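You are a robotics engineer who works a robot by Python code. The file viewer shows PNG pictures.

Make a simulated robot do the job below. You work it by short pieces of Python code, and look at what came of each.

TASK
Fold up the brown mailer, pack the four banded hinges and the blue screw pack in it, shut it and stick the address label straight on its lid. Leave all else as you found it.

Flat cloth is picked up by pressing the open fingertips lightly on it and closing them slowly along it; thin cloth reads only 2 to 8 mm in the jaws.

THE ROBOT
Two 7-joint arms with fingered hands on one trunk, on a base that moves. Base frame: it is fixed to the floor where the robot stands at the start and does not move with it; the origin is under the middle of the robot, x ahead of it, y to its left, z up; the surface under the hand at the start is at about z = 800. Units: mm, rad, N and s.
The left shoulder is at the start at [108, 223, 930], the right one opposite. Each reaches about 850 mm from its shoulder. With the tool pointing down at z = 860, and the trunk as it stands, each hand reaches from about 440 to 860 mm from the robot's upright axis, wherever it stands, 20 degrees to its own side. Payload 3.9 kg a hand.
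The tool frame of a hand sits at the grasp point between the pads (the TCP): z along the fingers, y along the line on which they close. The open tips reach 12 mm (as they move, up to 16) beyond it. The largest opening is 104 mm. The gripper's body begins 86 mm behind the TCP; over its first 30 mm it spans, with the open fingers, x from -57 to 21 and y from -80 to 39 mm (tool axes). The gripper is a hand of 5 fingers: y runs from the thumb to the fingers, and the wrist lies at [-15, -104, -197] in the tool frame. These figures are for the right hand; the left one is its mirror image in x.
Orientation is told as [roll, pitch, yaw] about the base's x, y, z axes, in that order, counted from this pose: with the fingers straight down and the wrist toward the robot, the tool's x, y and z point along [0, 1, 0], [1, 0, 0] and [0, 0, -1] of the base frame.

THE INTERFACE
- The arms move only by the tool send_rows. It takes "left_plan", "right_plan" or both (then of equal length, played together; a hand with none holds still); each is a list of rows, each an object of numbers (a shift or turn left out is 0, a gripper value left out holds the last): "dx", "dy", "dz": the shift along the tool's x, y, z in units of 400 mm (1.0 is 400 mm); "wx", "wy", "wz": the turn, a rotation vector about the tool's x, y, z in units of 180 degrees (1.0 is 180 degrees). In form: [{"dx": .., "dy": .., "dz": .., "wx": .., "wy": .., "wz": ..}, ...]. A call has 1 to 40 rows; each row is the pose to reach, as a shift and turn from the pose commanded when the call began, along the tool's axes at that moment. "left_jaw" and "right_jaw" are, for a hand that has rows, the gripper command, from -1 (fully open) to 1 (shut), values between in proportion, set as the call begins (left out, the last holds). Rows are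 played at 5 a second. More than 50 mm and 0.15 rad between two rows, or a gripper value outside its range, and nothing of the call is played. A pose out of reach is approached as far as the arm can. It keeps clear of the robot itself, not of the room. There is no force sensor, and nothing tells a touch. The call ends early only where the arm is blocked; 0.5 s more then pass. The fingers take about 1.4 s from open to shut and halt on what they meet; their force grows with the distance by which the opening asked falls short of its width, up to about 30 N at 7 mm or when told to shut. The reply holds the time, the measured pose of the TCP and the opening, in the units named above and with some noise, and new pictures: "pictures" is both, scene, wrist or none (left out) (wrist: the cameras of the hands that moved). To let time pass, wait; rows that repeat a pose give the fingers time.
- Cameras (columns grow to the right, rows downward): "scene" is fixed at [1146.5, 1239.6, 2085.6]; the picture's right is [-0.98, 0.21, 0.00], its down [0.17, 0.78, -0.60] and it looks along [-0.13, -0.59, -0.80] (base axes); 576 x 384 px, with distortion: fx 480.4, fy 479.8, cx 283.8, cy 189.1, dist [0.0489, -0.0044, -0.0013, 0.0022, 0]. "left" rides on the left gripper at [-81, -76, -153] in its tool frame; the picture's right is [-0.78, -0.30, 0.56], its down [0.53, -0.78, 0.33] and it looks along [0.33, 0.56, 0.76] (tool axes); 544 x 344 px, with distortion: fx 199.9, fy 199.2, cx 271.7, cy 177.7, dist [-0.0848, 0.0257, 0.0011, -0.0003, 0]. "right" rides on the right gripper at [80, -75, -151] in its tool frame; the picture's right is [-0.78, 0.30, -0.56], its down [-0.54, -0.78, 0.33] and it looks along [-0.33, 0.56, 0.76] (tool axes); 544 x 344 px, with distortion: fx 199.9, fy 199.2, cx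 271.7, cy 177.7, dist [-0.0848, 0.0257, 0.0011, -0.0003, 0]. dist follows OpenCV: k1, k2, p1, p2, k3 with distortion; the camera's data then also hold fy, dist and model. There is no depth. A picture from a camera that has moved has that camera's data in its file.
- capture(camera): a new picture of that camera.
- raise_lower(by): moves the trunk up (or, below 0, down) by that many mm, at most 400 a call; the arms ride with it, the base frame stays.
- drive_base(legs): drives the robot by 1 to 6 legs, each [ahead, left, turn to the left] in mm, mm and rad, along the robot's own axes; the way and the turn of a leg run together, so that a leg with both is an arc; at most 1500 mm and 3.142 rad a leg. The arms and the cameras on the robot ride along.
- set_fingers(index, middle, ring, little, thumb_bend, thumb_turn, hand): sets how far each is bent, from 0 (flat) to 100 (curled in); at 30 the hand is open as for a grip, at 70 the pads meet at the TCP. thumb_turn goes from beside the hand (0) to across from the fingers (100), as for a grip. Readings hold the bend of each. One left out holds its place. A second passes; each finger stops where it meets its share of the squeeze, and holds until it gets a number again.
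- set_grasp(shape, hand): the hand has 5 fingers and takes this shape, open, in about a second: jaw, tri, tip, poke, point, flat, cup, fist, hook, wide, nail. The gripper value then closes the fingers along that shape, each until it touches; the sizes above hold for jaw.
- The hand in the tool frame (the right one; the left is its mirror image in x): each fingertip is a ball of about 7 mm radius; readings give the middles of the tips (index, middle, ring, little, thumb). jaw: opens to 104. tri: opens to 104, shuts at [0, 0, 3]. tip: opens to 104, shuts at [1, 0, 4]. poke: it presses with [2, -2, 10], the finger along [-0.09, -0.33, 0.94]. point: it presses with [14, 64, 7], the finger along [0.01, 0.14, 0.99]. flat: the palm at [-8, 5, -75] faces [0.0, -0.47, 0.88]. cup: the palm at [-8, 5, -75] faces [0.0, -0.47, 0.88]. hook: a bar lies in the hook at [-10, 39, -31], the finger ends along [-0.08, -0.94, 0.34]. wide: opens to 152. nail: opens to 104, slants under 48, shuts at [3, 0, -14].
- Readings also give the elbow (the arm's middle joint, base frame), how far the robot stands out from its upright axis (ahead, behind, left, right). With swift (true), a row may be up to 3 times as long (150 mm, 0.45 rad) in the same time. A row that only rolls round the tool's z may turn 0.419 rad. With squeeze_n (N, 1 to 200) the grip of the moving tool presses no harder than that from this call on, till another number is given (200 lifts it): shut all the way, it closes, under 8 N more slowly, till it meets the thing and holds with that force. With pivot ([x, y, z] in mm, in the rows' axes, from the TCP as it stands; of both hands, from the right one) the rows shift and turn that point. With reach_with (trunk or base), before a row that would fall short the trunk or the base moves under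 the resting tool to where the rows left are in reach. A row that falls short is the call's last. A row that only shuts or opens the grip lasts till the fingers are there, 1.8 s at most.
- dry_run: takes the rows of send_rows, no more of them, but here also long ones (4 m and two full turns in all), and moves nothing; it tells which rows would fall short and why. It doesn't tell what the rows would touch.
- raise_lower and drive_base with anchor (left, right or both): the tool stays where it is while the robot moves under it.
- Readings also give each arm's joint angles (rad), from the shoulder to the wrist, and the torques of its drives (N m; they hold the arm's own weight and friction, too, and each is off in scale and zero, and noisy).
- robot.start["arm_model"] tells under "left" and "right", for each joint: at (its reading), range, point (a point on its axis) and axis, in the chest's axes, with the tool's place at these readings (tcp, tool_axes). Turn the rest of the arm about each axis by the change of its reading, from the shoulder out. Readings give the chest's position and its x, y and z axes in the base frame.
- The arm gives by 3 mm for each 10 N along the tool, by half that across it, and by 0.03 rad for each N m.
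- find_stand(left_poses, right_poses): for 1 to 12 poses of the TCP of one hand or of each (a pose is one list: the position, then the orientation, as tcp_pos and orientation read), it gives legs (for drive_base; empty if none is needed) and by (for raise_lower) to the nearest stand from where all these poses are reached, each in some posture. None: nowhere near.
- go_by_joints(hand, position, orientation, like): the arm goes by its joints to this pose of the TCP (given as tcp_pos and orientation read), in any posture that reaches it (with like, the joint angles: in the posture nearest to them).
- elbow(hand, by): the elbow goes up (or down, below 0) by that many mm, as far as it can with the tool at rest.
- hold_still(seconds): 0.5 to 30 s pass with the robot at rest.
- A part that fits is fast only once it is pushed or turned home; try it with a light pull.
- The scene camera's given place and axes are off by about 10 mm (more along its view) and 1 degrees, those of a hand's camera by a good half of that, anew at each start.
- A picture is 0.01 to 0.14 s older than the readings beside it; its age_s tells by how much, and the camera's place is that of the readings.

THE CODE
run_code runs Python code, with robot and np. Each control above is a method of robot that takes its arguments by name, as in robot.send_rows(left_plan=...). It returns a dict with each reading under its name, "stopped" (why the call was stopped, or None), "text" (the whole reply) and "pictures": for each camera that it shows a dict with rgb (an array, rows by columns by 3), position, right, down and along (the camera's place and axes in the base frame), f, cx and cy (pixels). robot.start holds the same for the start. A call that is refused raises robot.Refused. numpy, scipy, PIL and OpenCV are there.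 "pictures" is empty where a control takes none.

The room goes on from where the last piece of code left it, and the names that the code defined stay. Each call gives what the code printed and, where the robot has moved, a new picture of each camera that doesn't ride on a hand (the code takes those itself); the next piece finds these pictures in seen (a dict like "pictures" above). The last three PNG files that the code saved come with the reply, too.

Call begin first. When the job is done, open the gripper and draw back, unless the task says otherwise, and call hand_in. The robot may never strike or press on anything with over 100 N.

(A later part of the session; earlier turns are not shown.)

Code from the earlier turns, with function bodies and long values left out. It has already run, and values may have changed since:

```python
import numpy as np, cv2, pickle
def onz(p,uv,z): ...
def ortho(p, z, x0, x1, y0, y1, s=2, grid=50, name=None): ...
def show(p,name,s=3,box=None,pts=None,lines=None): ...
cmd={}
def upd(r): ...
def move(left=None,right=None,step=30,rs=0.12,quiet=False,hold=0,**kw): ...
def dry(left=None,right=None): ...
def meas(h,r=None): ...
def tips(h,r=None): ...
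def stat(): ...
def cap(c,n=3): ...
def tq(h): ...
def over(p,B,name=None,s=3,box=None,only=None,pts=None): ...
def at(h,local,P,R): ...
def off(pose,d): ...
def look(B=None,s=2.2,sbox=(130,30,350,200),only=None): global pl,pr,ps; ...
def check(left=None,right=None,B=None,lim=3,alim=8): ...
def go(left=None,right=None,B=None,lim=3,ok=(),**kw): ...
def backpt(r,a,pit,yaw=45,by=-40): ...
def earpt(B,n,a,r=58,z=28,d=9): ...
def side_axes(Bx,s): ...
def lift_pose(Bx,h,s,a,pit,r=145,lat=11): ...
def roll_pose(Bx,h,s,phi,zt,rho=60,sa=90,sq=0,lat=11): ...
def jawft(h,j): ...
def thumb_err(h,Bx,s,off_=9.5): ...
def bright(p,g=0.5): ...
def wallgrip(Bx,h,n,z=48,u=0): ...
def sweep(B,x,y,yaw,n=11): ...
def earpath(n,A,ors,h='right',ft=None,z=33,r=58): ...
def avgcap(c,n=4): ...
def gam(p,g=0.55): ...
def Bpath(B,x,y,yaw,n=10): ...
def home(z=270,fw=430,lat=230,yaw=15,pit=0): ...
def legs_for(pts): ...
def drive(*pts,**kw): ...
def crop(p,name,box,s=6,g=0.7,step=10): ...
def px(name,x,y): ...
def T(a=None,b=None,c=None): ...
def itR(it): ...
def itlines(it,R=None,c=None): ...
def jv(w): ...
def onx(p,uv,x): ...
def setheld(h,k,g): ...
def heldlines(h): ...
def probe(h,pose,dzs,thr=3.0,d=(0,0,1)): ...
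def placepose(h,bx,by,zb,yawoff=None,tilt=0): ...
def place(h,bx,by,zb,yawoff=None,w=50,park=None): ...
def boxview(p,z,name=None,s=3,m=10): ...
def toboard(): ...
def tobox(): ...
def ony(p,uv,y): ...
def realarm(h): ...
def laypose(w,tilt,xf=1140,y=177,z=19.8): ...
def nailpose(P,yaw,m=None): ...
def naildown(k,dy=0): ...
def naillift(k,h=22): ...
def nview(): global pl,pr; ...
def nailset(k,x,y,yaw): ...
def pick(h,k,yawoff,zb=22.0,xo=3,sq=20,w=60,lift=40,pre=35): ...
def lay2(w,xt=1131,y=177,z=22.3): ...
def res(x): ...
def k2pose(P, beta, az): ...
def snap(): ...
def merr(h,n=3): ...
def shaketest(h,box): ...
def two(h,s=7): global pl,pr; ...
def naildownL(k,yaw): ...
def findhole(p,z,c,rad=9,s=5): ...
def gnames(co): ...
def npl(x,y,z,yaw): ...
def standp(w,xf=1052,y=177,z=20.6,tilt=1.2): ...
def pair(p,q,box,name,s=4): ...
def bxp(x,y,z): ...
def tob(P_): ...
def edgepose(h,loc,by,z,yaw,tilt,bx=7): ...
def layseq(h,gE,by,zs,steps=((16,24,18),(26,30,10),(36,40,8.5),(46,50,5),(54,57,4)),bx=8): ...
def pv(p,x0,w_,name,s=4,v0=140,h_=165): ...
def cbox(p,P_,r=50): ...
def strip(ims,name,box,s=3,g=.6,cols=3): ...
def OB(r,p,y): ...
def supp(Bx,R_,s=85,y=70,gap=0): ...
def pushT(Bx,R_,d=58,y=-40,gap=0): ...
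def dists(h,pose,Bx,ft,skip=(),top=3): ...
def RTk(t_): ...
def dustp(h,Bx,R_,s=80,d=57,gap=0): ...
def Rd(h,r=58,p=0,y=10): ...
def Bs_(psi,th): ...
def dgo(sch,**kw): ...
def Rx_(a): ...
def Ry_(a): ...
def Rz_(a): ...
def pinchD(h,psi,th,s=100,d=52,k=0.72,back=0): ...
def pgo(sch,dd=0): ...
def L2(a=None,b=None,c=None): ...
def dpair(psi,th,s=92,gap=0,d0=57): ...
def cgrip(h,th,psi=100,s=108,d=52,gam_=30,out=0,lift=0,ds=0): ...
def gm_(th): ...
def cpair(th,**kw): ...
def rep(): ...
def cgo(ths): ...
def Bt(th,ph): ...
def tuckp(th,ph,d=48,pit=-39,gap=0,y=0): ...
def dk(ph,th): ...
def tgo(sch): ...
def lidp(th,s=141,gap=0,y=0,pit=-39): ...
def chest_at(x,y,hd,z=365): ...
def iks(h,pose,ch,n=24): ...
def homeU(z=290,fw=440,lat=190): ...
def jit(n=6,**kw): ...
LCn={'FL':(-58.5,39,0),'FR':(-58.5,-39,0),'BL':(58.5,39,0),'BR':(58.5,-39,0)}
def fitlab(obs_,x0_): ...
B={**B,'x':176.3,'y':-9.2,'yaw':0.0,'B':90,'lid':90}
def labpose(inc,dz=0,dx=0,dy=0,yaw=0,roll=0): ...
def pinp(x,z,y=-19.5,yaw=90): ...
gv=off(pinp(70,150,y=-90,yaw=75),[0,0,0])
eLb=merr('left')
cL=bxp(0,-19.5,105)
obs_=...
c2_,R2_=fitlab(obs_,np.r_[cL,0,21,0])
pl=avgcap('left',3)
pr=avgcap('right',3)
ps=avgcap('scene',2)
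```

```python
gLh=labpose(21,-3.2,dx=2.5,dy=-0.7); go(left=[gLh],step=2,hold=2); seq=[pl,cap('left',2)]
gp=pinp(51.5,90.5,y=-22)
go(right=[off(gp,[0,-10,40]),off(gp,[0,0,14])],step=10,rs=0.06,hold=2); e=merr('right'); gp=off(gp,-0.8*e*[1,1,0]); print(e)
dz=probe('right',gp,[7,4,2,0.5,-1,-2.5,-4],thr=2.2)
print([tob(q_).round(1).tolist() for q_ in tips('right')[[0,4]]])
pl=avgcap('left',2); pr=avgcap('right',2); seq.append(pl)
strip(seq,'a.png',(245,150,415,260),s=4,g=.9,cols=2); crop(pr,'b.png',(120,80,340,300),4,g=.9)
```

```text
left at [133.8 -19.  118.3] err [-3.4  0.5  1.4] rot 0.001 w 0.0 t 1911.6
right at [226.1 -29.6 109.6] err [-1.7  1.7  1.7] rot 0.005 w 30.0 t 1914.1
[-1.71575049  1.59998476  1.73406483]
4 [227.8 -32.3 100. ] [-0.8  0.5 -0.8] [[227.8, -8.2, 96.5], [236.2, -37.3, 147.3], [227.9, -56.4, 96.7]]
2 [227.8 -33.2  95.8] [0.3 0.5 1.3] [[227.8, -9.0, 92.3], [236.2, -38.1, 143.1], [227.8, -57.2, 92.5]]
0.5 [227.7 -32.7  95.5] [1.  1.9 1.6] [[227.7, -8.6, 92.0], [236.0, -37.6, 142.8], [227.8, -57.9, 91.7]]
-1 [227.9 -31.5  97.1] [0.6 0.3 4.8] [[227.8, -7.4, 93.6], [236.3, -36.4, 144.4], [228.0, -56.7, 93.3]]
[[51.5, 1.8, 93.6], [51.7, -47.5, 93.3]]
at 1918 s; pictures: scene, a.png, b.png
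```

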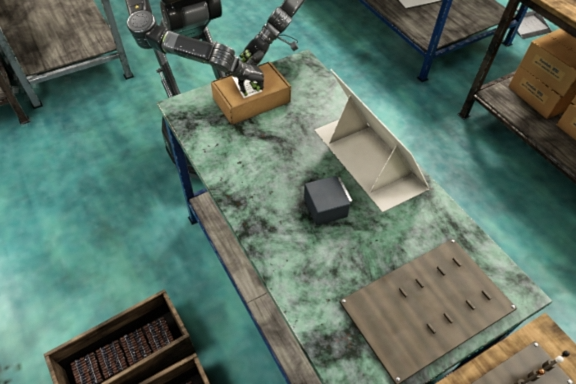

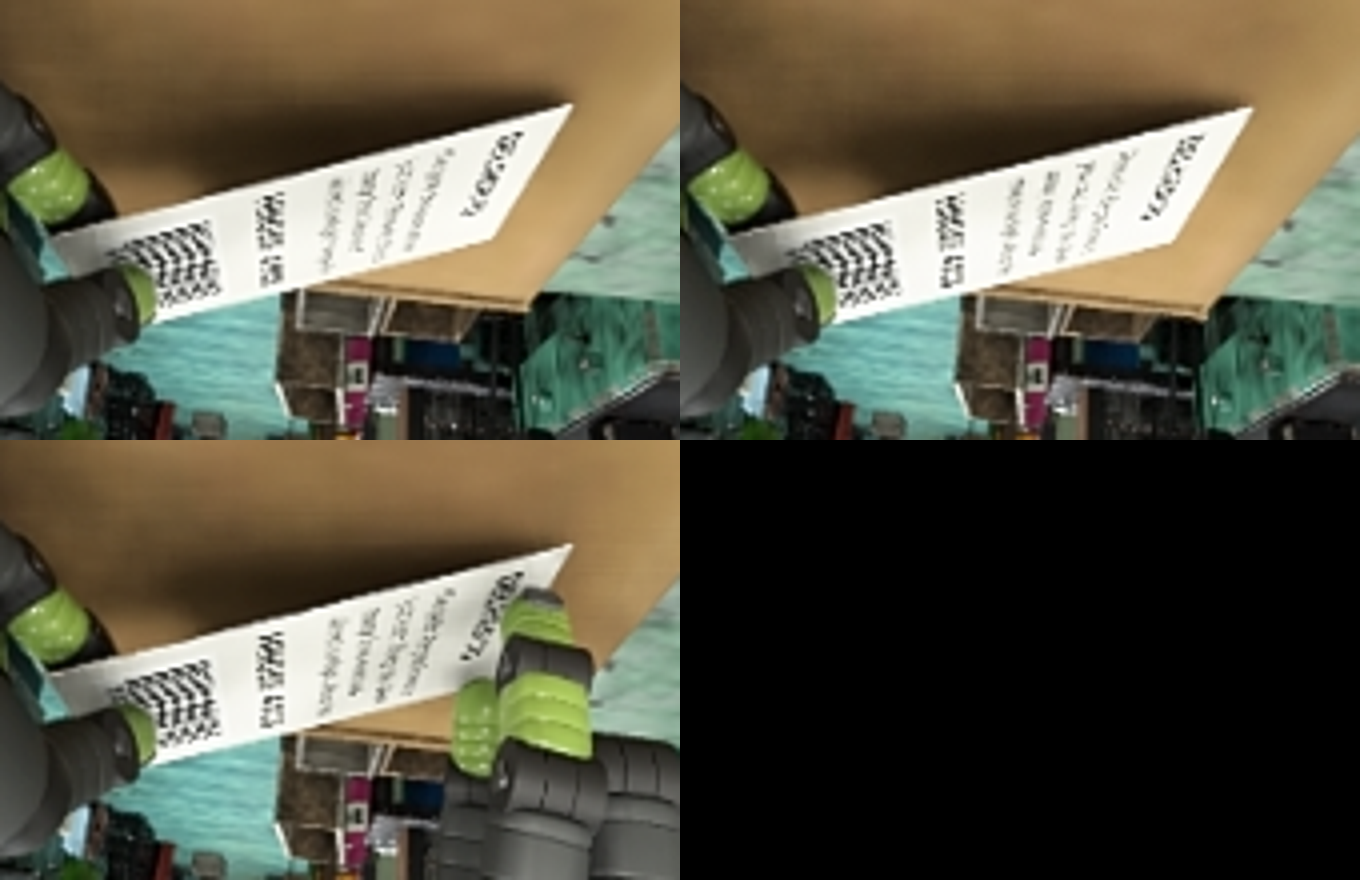

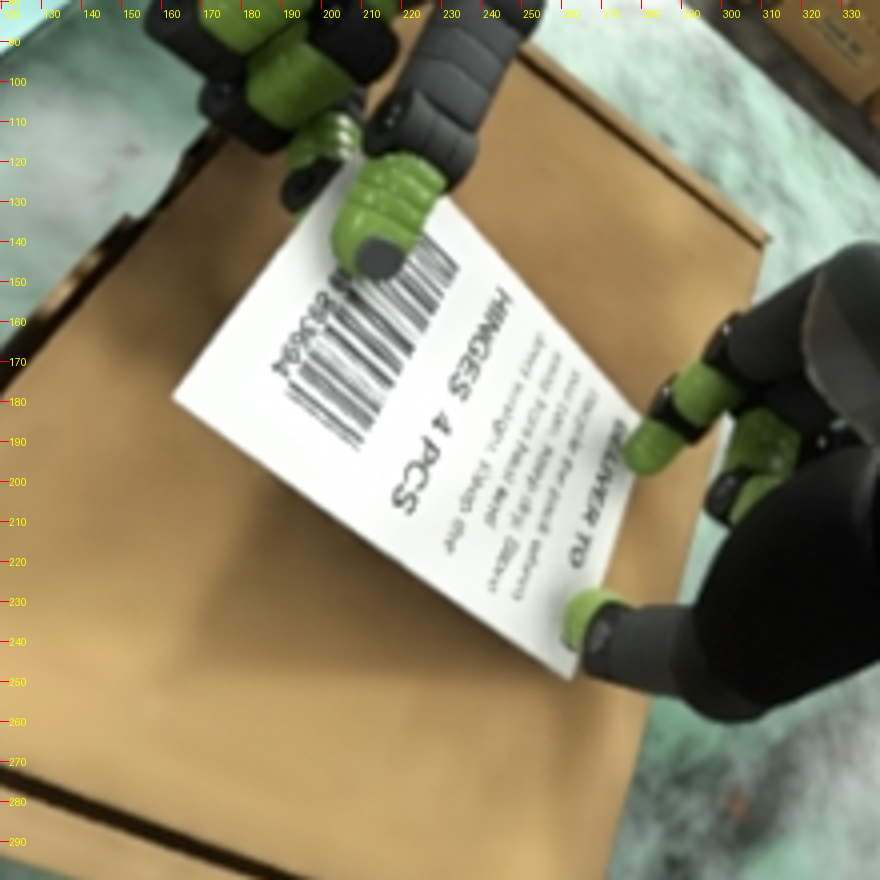

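```python
import inspect
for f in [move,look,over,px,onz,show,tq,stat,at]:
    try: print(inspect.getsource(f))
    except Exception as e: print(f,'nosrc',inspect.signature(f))
pl=avgcap('left',2); pr=avgcap('right',2); ps=avgcap('scene',2)
show(gam(pl,.7),None,2).save('l.png'); show(gam(pr,.7),None,2).save('r.png')
crop(ps,'s.png',cbox(ps,bxp(0,0,80),60),s=8)
print(tips('left').round(1)); print(tips('right').round(1))
print(meas('left')[0],meas('right')[0])
```

```text
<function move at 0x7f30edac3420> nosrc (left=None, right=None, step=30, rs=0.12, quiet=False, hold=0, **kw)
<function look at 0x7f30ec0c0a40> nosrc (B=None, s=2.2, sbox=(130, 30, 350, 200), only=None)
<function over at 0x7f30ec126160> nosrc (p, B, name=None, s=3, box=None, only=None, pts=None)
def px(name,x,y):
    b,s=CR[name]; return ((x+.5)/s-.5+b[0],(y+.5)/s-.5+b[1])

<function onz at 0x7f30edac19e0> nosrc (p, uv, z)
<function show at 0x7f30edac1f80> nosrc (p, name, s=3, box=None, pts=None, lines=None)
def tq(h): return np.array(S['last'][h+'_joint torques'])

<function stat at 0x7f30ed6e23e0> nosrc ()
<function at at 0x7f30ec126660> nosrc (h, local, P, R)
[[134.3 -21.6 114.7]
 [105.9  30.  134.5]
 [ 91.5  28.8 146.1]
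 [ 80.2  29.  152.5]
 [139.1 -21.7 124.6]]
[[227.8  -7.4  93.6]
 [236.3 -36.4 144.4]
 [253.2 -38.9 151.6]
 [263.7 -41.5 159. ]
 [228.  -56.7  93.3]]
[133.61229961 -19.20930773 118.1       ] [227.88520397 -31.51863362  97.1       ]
at 1918 s; pictures: l.png, r.png, s.png
```

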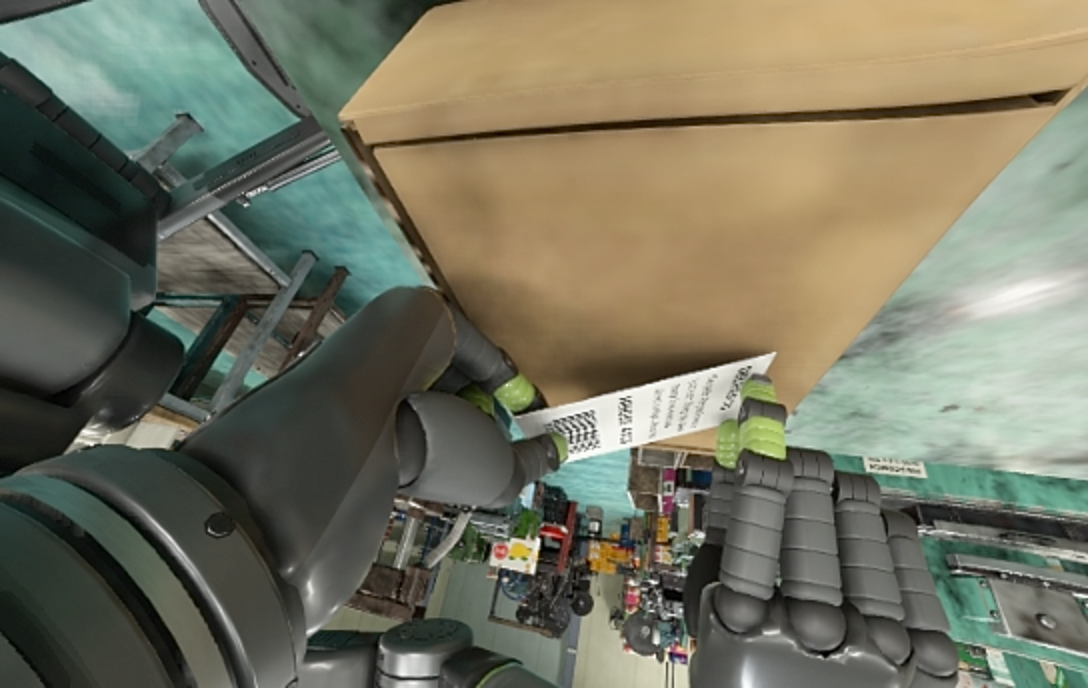

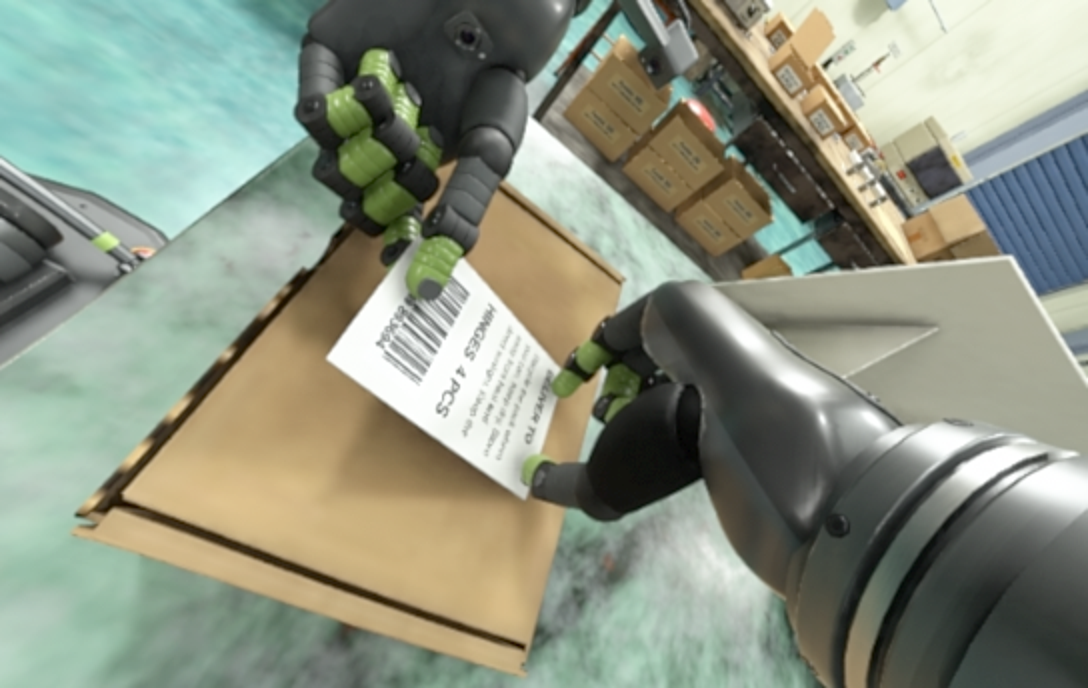

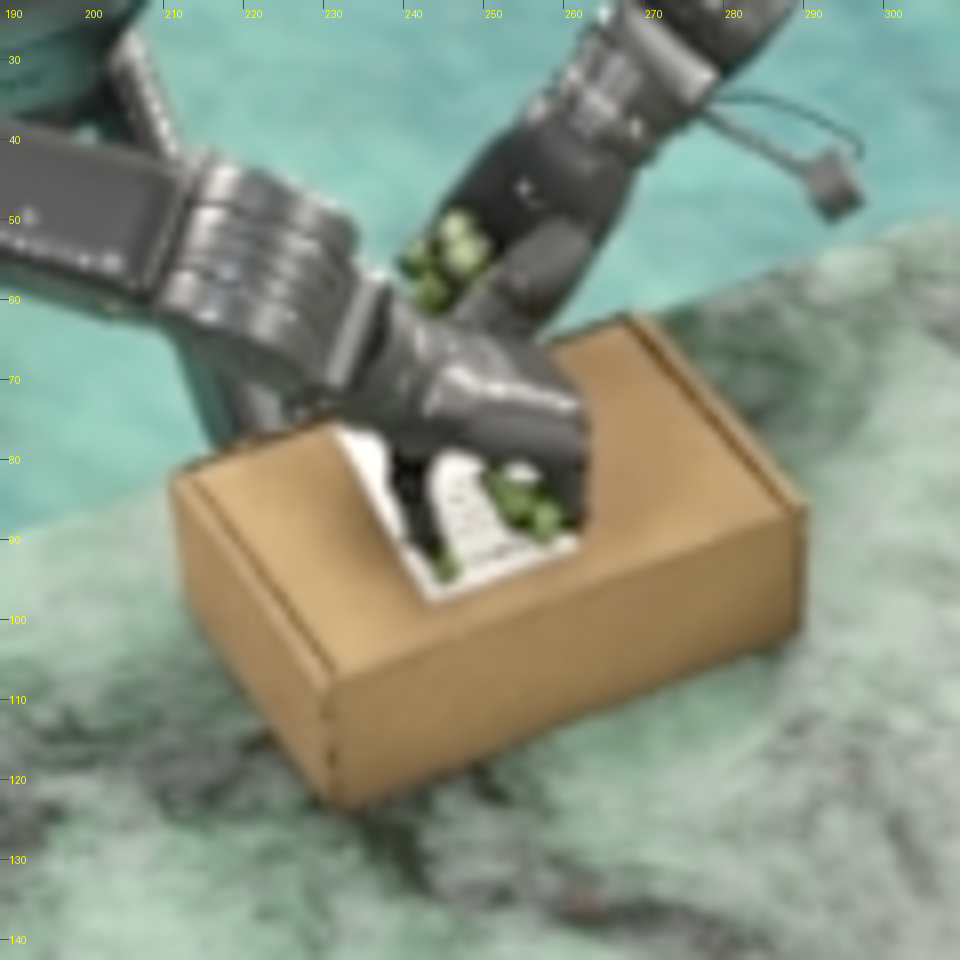

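```python
r=robot.set_fingers(hand='left',thumb_bend=55); upd(r); print(r['stopped'])
print(tips('left').round(1)); print(tips('right').round(1))
pl=avgcap('left',1); pr=avgcap('right',1)
show(gam(pl,.7),None,2).save('l.png'); show(gam(pr,.7),None,2).save('r.png')
```

```text
None
[[134.6 -21.9 113.1]
 [105.9  30.  134.6]
 [ 91.5  28.8 146.2]
 [ 80.2  29.  152.6]
 [142.3 -20.9 133.8]]
[[228.   -7.4  93.7]
 [236.5 -36.5 144.5]
 [253.4 -38.9 151.7]
 [263.8 -41.6 159.1]
 [228.2 -56.7  93.4]]
at 1920 s; pictures: scene, l.png, r.png
```

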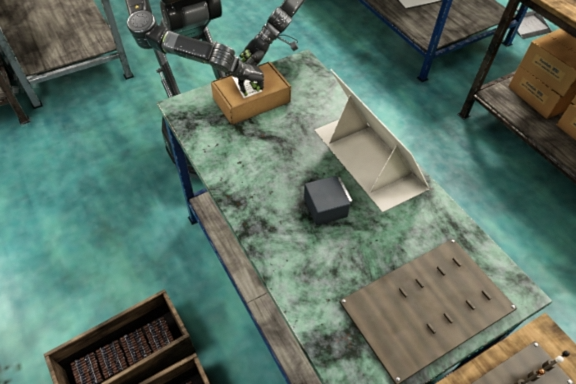

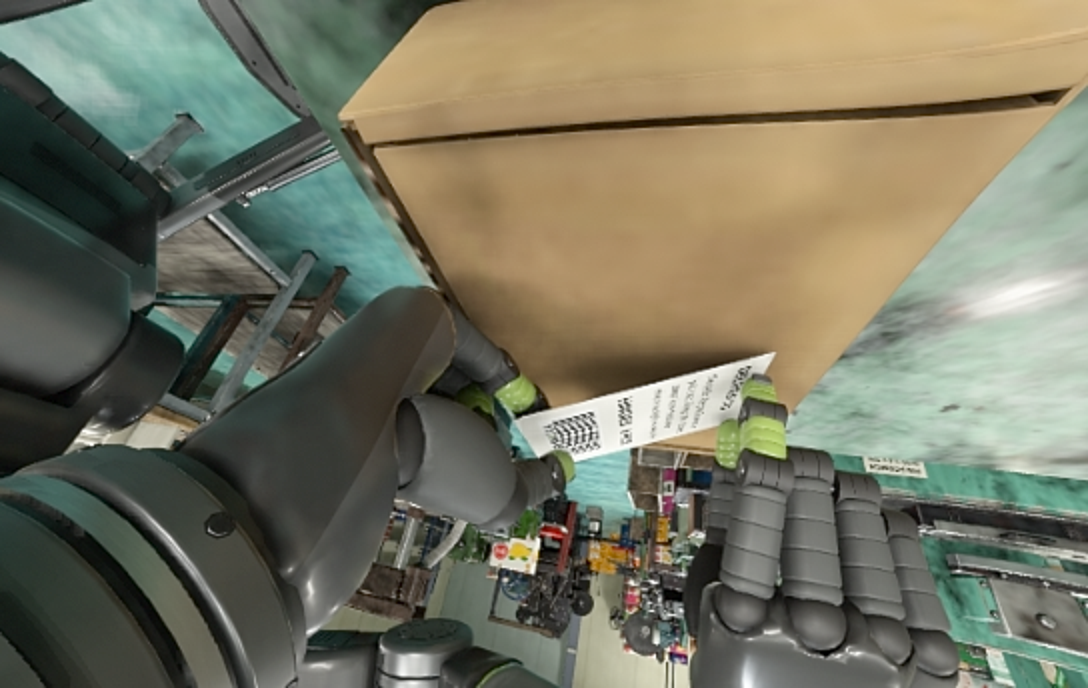

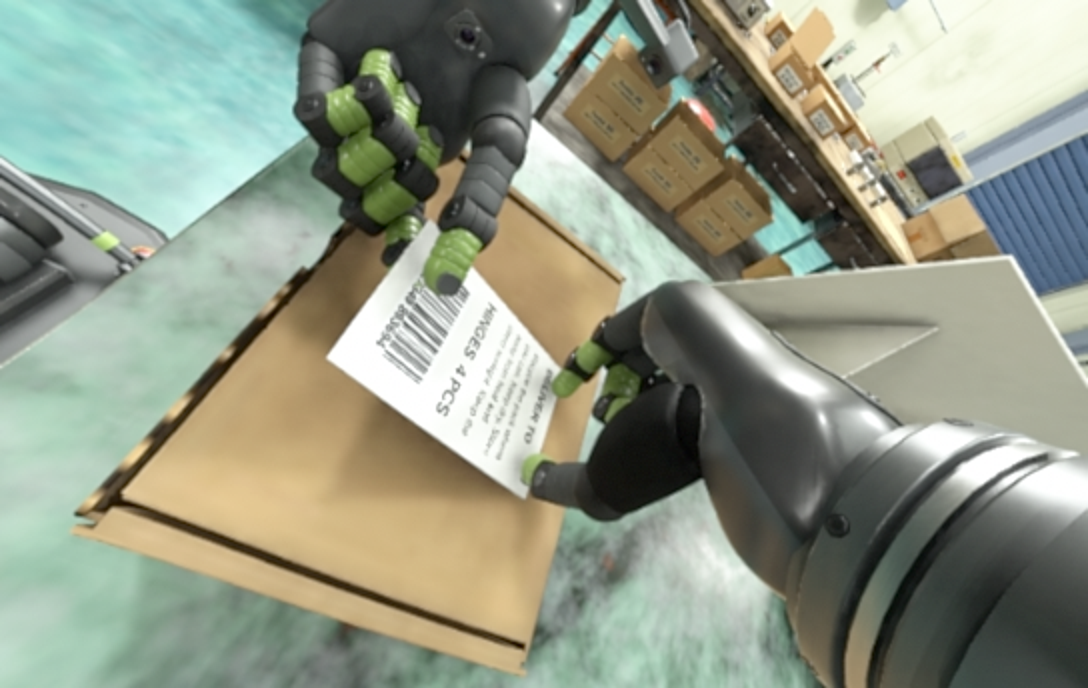

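```python
gL0=(cmd['left'][0].copy(),cmd['left'][1].copy())
ims=[];iml=[]
for d in (5,10,15,20):
    move(left=off(gL0,[-d,0,0]),step=2.5,quiet=True)
    ims.append(cap('right',1)); print(d,tips('left')[0].round(1),tips('right')[[0,4]].round(1).tolist())
strip(ims,'r.png',(130,90,330,290),s=3,cols=2)
pl=avgcap('left',1); show(gam(pl,.7),None,2).save('l.png')
```

```text
5 [129.4 -21.4 111. ] [[228.1, -7.4, 93.7], [228.3, -56.7, 93.4]]
10 [125.  -22.3 111.8] [[227.9, -7.6, 93.5], [228.2, -56.9, 93.2]]
15 [119.2 -22.7 111.5] [[227.9, -7.6, 93.3], [228.2, -56.9, 93.0]]
20 [115.4 -23.3 112.9] [[228.3, -7.7, 89.8], [227.5, -56.9, 89.1]]
at 1923 s; pictures: scene, r.png, l.png
```

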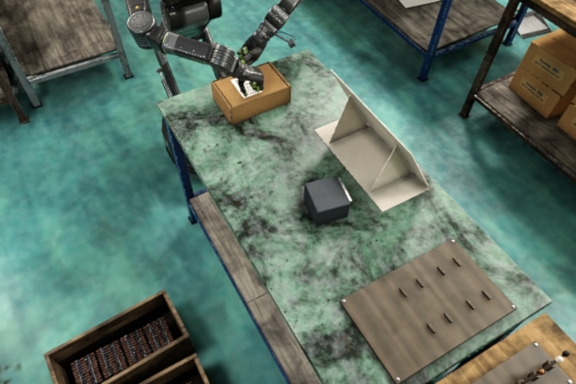

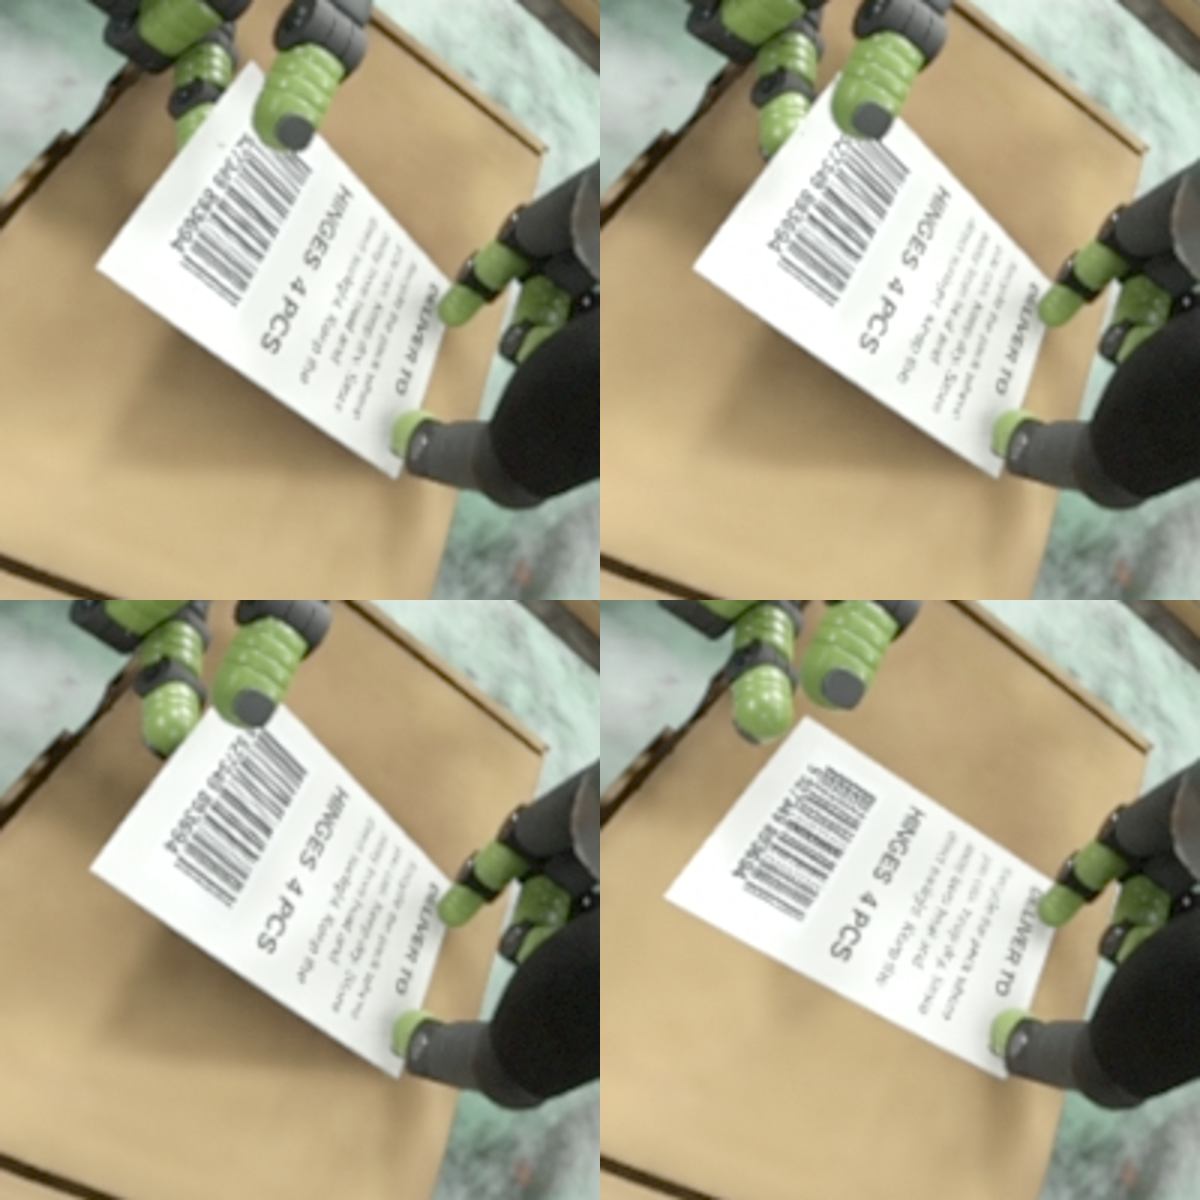

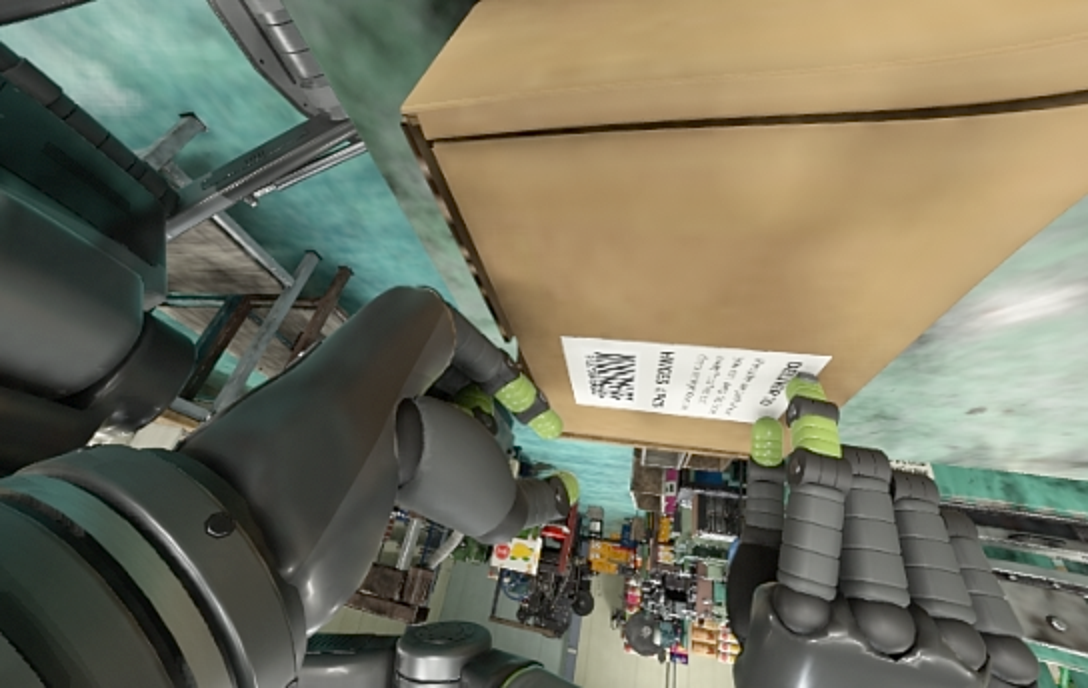

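```python
move(left=off(gL0,[-40,10,40]),step=15,quiet=True)
print(homeU()[0]); 
go(left=homeU(),B=B)
stat()
pr=avgcap('right',3); ps=avgcap('scene',4); pl=avgcap('left',2)
show(gam(pl,.7),None,2).save('l.png')
ortho(pr,80,70,280,-150,140,s=4,name='o.png')
crop(ps,'s.png',cbox(ps,bxp(0,0,80),60),s=8)
```

```text
[ 89.8228655  171.32959186 290.        ]
left at [ 85.5 171.7 289.3] err [-4.3  0.4 -0.7] rot 0.001 w 16.1 t 1926.9
left [ 85.5 171.7 289.3] [ -0.1  80.  139.8] fingers 16.1 [71.0, 100.0, 100.0, 100.0, 58.0, 100.0] q [2.077, 1.326, -1.792, 2.356, -1.616, 0.946, 0.41] elbow [-232.  520.  401.]
right [228.4 -31.6  93.4] [ 0.1 -1.  89.9] tip 32.7 [56.0, 93.0, 95.0, 96.0, 57.0, 100.0] q [1.403, 0.269, -1.354, 0.944, 1.866, -1.19, -1.028] elbow [ -12. -308.  296.]
robot [-350.518  -17.88    -0.002] chest [-363.  -14.  361.] tilt 0.051 [-277.0, 114.0] t 1926.9
at 1927 s; pictures: scene, l.png, o.png, s.png
```

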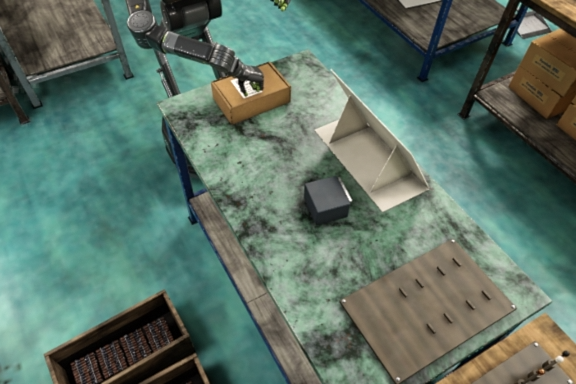

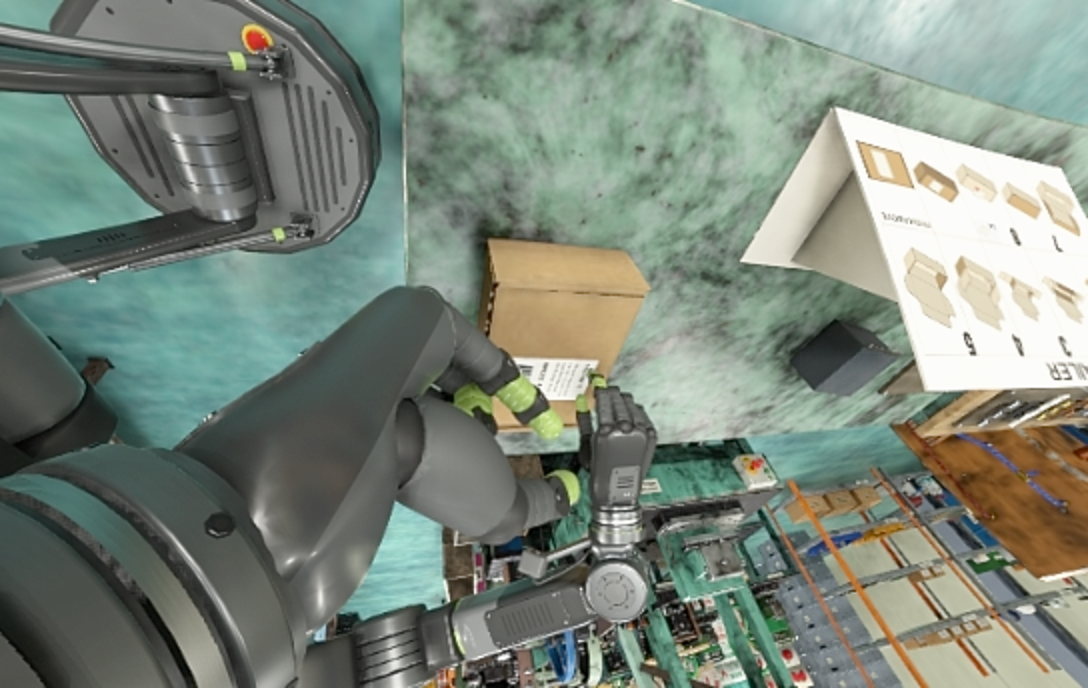

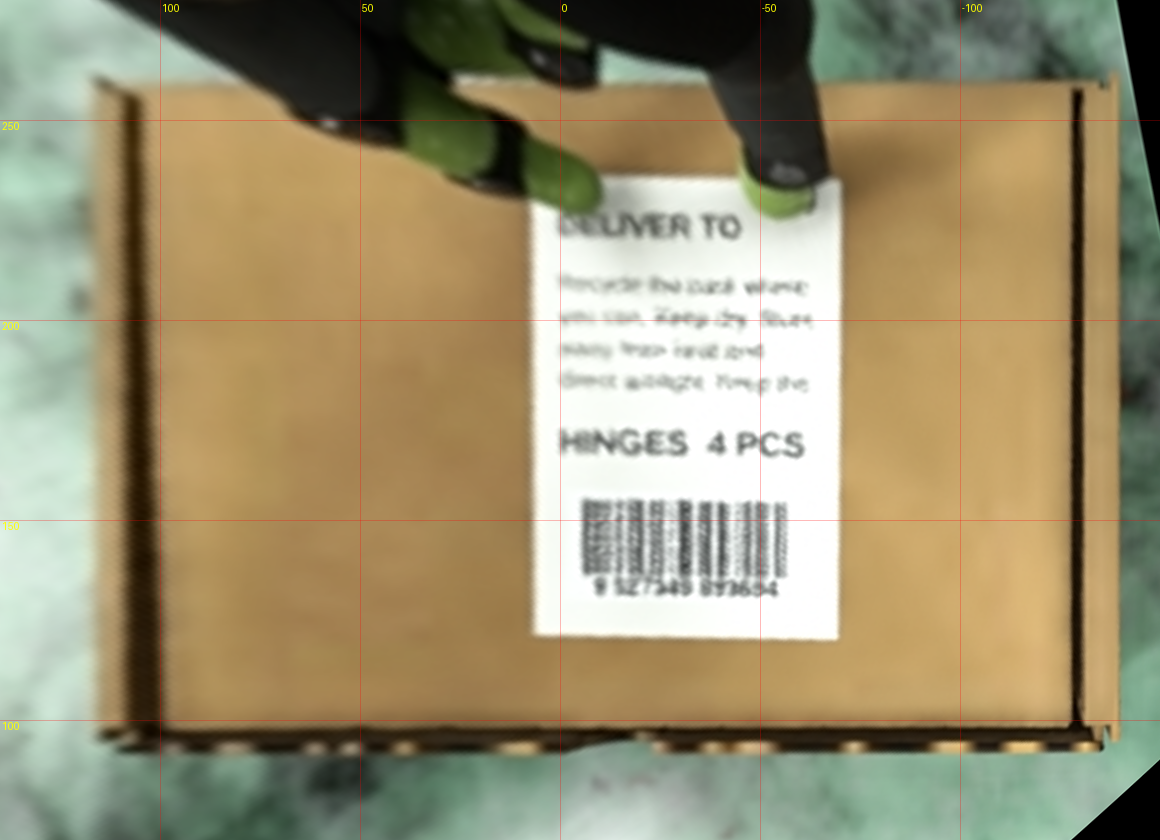

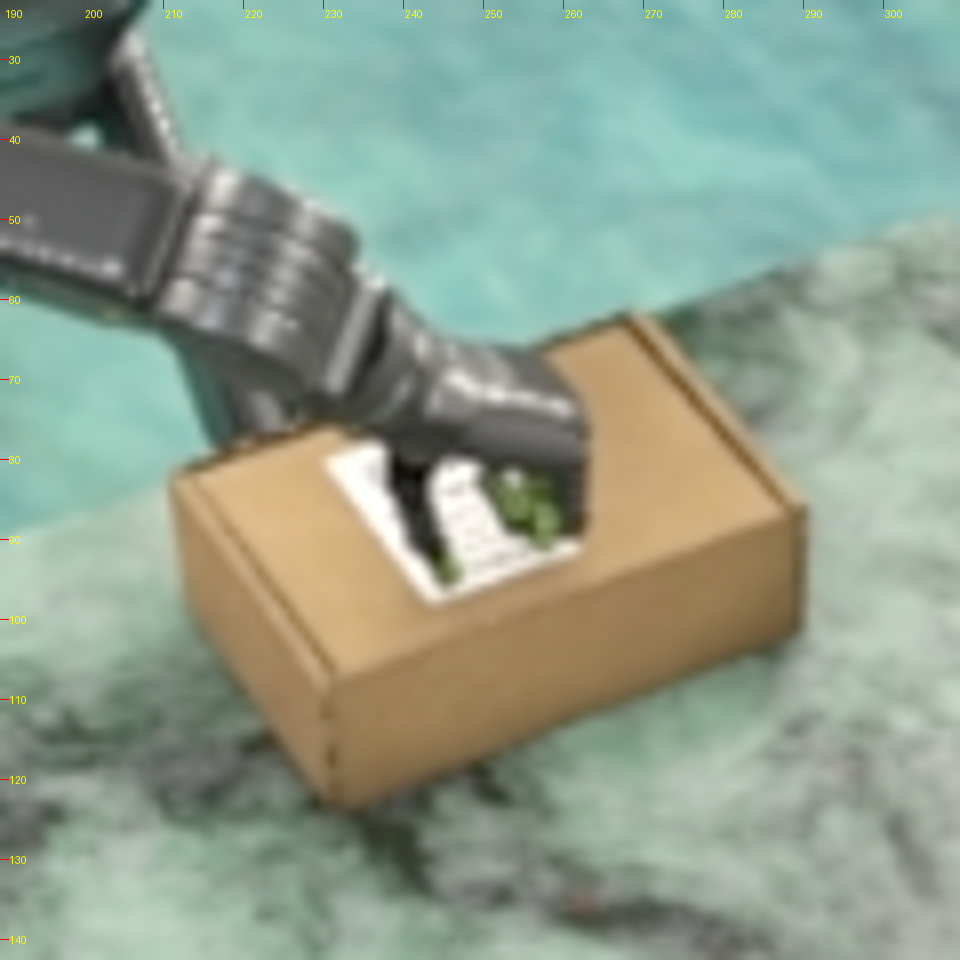

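```python
gp0=(cmd['right'][0].copy(),cmd['right'][1].copy())
print(tips('right')[[0,4]].round(1))
probe('right',gp0,[0,-1.5,-3,-4.5,-6],thr=7)
upd(robot.hold_still(seconds=1.5))
pr1=cap('right',2)
move(right=off(gp0,[0,0,12]),step=6,quiet=True)
move(right=pinp(0,100,y=-22),step=20,quiet=True)
pr=avgcap('right',2)
ortho(pr,80,70,280,-150,140,s=4,name='o.png')
probe('right',pinp(0,88,y=-22),[6,3,1,-1,-2.5,-4,-5.5],thr=7)
upd(robot.hold_still(seconds=1.5))
pl=avgcap('left',2); ps=avgcap('scene',3)
crop(ps,'s.png',cbox(ps,bxp(0,0,80),60),s=8)
pr=cap('right',2); show(gam(pr,.7),None,2).save('r.png')
```

```text
[[228.3  -7.4  89.9]
 [227.8 -56.4  89.1]]
-1.5 [228.7 -31.5  92.7] [ 0.5 -0.2  1.9] [[228.7, -7.3, 89.2], [237.1, -36.4, 140.0], [228.2, -56.3, 88.4]]
-3 [228.5 -31.3  92.4] [ 0.  -0.   3.4] [[228.4, -7.1, 88.9], [236.8, -36.1, 139.7], [227.9, -56.1, 88.1]]
-4.5 [228.5 -30.9  92.3] [ 0.4 -0.5  4.8] [[228.5, -6.7, 88.8], [236.8, -35.7, 139.6], [227.9, -55.7, 88.0]]
-6 [228.6 -31.1  92.7] [0.6 0.2 7.3] [[228.6, -7.0, 89.1], [237.0, -35.9, 140.0], [228.0, -56.0, 88.5]]
3 [175.  -29.1  95.3] [ 0.1 -0.3  0.4] [[175.0, -4.9, 91.8], [183.5, -34.0, 142.6], [174.4, -53.9, 91.0]]
1 [175.2 -29.6  92.8] [0.9 0.1 0.1] [[175.2, -5.4, 89.3], [183.6, -34.5, 140.1], [174.6, -54.4, 88.5]]
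-1 [175.4 -30.4  92.9] [ 0.3  0.9 -1. ] [[175.4, -6.2, 89.4], [183.8, -35.3, 140.2], [174.8, -55.2, 88.6]]
-2.5 [175.7 -30.3  92.8] [ 0.7 -0.   2.9] [[175.7, -6.2, 89.3], [184.1, -35.2, 140.1], [175.1, -55.2, 88.5]]
-4 [175.6 -30.7  92.7] [-0.1  0.2  4.1] [[175.6, -6.6, 89.2], [183.9, -35.6, 140.0], [174.9, -55.6, 88.4]]
-5.5 [175.5 -30.6  92.5] [-0.6 -0.2  6.4] [[175.5, -7.0, 90.6], [183.8, -35.4, 139.8], [174.9, -55.4, 88.3]]
at 1940 s; pictures: scene, o.png, s.png, r.png
```

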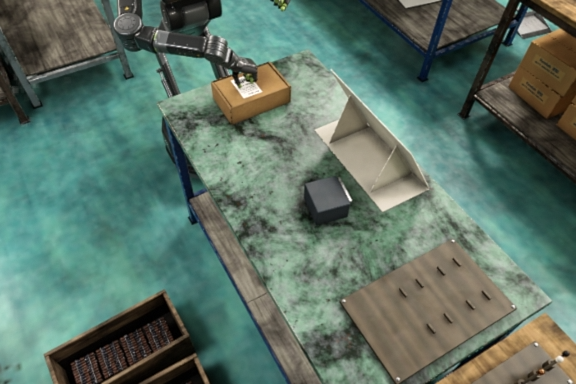

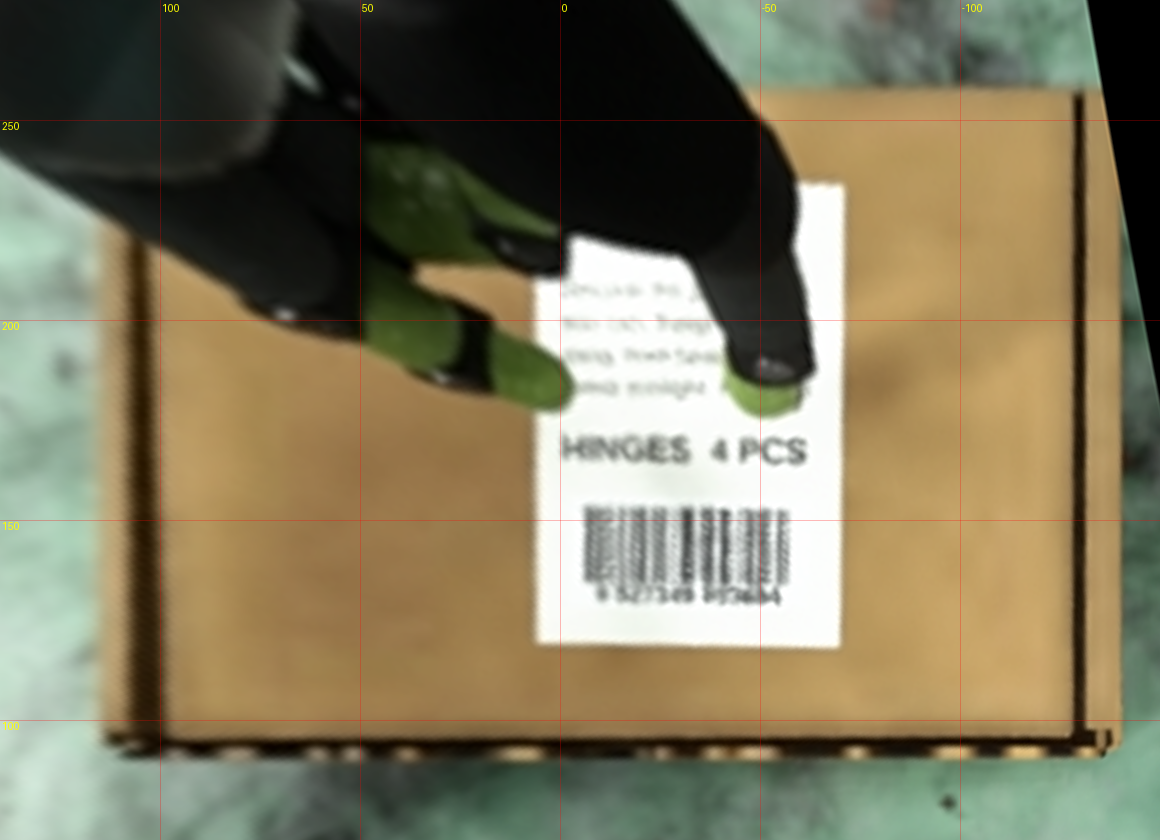

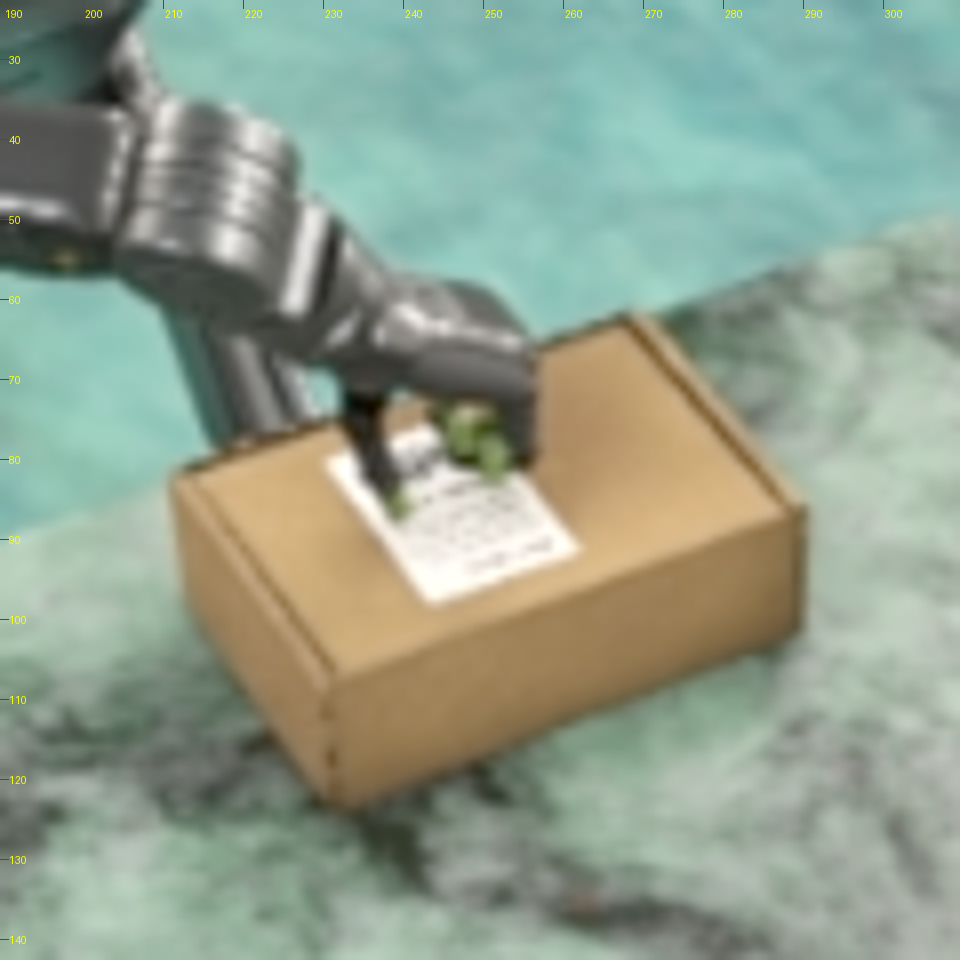

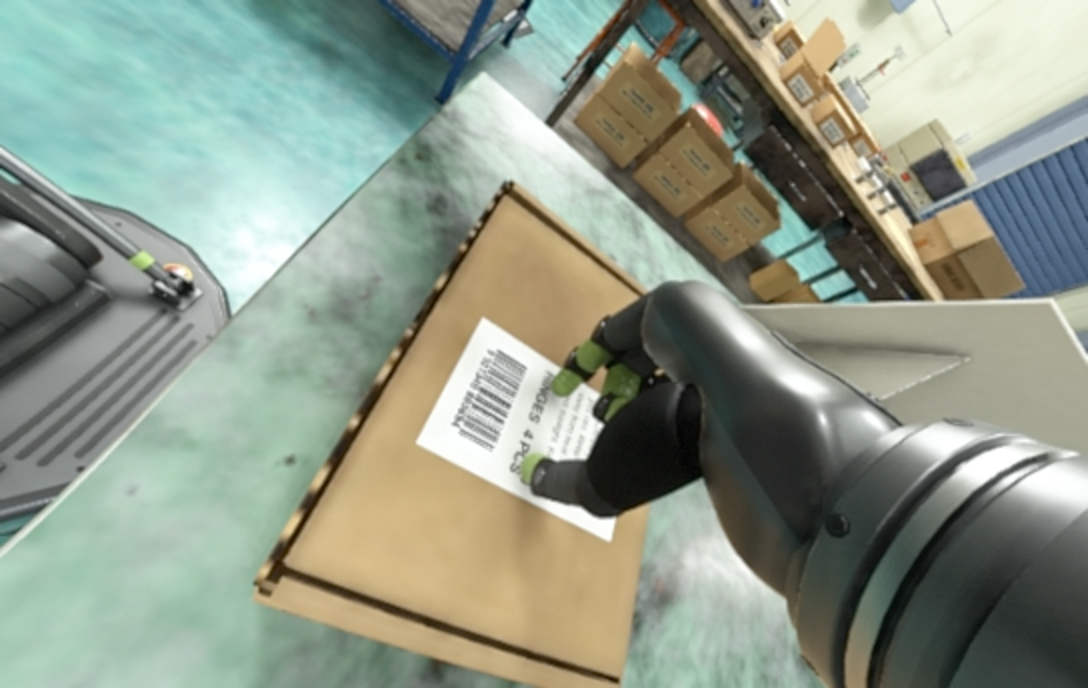

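```python
move(right=pinp(0,100,y=-22),step=8,quiet=True)
for x_ in (-46,-22,26):
    move(right=pinp(x_,100,y=-22),step=20,quiet=True)
    print('x',x_)
    probe('right',pinp(x_,88,y=-22),[5,1,-1.5,-3.5,-5,-6.5],thr=6.5)
    upd(robot.hold_still(seconds=1.0))
    move(right=pinp(x_,100,y=-22),step=8,quiet=True)
move(right=pinp(75,130,y=-22),step=25,quiet=True,hold=1)
pr=avgcap('right',3)
ortho(pr,80,70,280,-150,140,s=4,name='o.png')
ps=avgcap('scene',3); crop(ps,'s.png',cbox(ps,bxp(0,0,80),60),s=8)
```

```text
x -46
1 [129.6 -29.8  93.2] [ 1.1  0.7 -0.6] [[129.9, -6.1, 89.8], [138.0, -34.7, 140.5], [129.0, -54.6, 88.9]]
-1.5 [130.3 -29.4  90.8] [ 0.4 -0.5  0.4] [[130.5, -5.7, 87.4], [138.6, -34.3, 138.1], [129.7, -54.2, 86.5]]
-3.5 [127.3 -30.4  90.2] [0.2 0.9 1.4] [[127.6, -6.7, 86.8], [135.7, -35.2, 137.5], [126.7, -55.2, 85.9]]
-5 [127.4 -30.5  90.7] [-0.6  0.4  3.9] [[127.8, -6.9, 88.7], [135.8, -35.3, 138.0], [126.9, -54.6, 86.8]]
-6.5 [126.9 -30.6  89.9] [-1.1 -0.2  5.5] [[126.6, -6.5, 86.6], [135.1, -35.6, 137.2], [126.7, -55.8, 85.7]]
x -22
1 [154.4 -29.8  93.5] [ 0.1  0.3 -0.1] [[154.0, -5.7, 90.2], [162.7, -34.8, 140.8], [154.7, -54.2, 89.6]]
-1.5 [152.9 -30.7  91. ] [-0.2  0.5  0.7] [[152.5, -6.5, 87.7], [161.2, -35.7, 138.3], [153.2, -54.8, 88.3]]
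-3.5 [153.2 -30.6  90.7] [0.1 0.6 2.5] [[152.8, -6.4, 87.4], [161.5, -35.6, 138.0], [152.7, -54.9, 87.5]]
-5 [153.  -30.4  91.1] [0.4 1.5 5.1] [[152.6, -6.3, 87.8], [161.1, -35.4, 138.4], [152.5, -54.7, 87.9]]
-6.5 [153.1 -30.4  90.7] [0.3 0.7 6.4] [[152.7, -6.2, 87.3], [161.2, -35.2, 138.1], [152.6, -54.6, 87.6]]
x 26
1 [201.2 -29.7  92.1] [-0.4  0.7 -1. ] [[200.9, -5.5, 88.8], [209.5, -34.7, 139.4], [200.7, -53.9, 88.9]]
-1.5 [201.7 -30.6  92.3] [-0.1 -0.   2.1] [[201.3, -6.5, 89.0], [209.9, -35.7, 139.6], [201.2, -54.9, 89.1]]
-3.5 [201.7 -30.9  91.6] [-0.4 -0.6  4. ] [[201.4, -6.7, 88.2], [210.0, -35.8, 138.9], [201.6, -56.5, 88.5]]
-5 [202.  -31.   92.1] [-0.3 -0.5  4.7] [[201.6, -6.9, 88.7], [210.2, -35.9, 139.4], [202.5, -55.5, 88.6]]
-6.5 [201.6 -30.   91.4] [-0.6 -1.2  8.1] [[201.2, -5.8, 88.0], [209.7, -34.8, 138.8], [202.1, -54.4, 87.9]]
at 1966 s; pictures: scene, o.png, s.png
```

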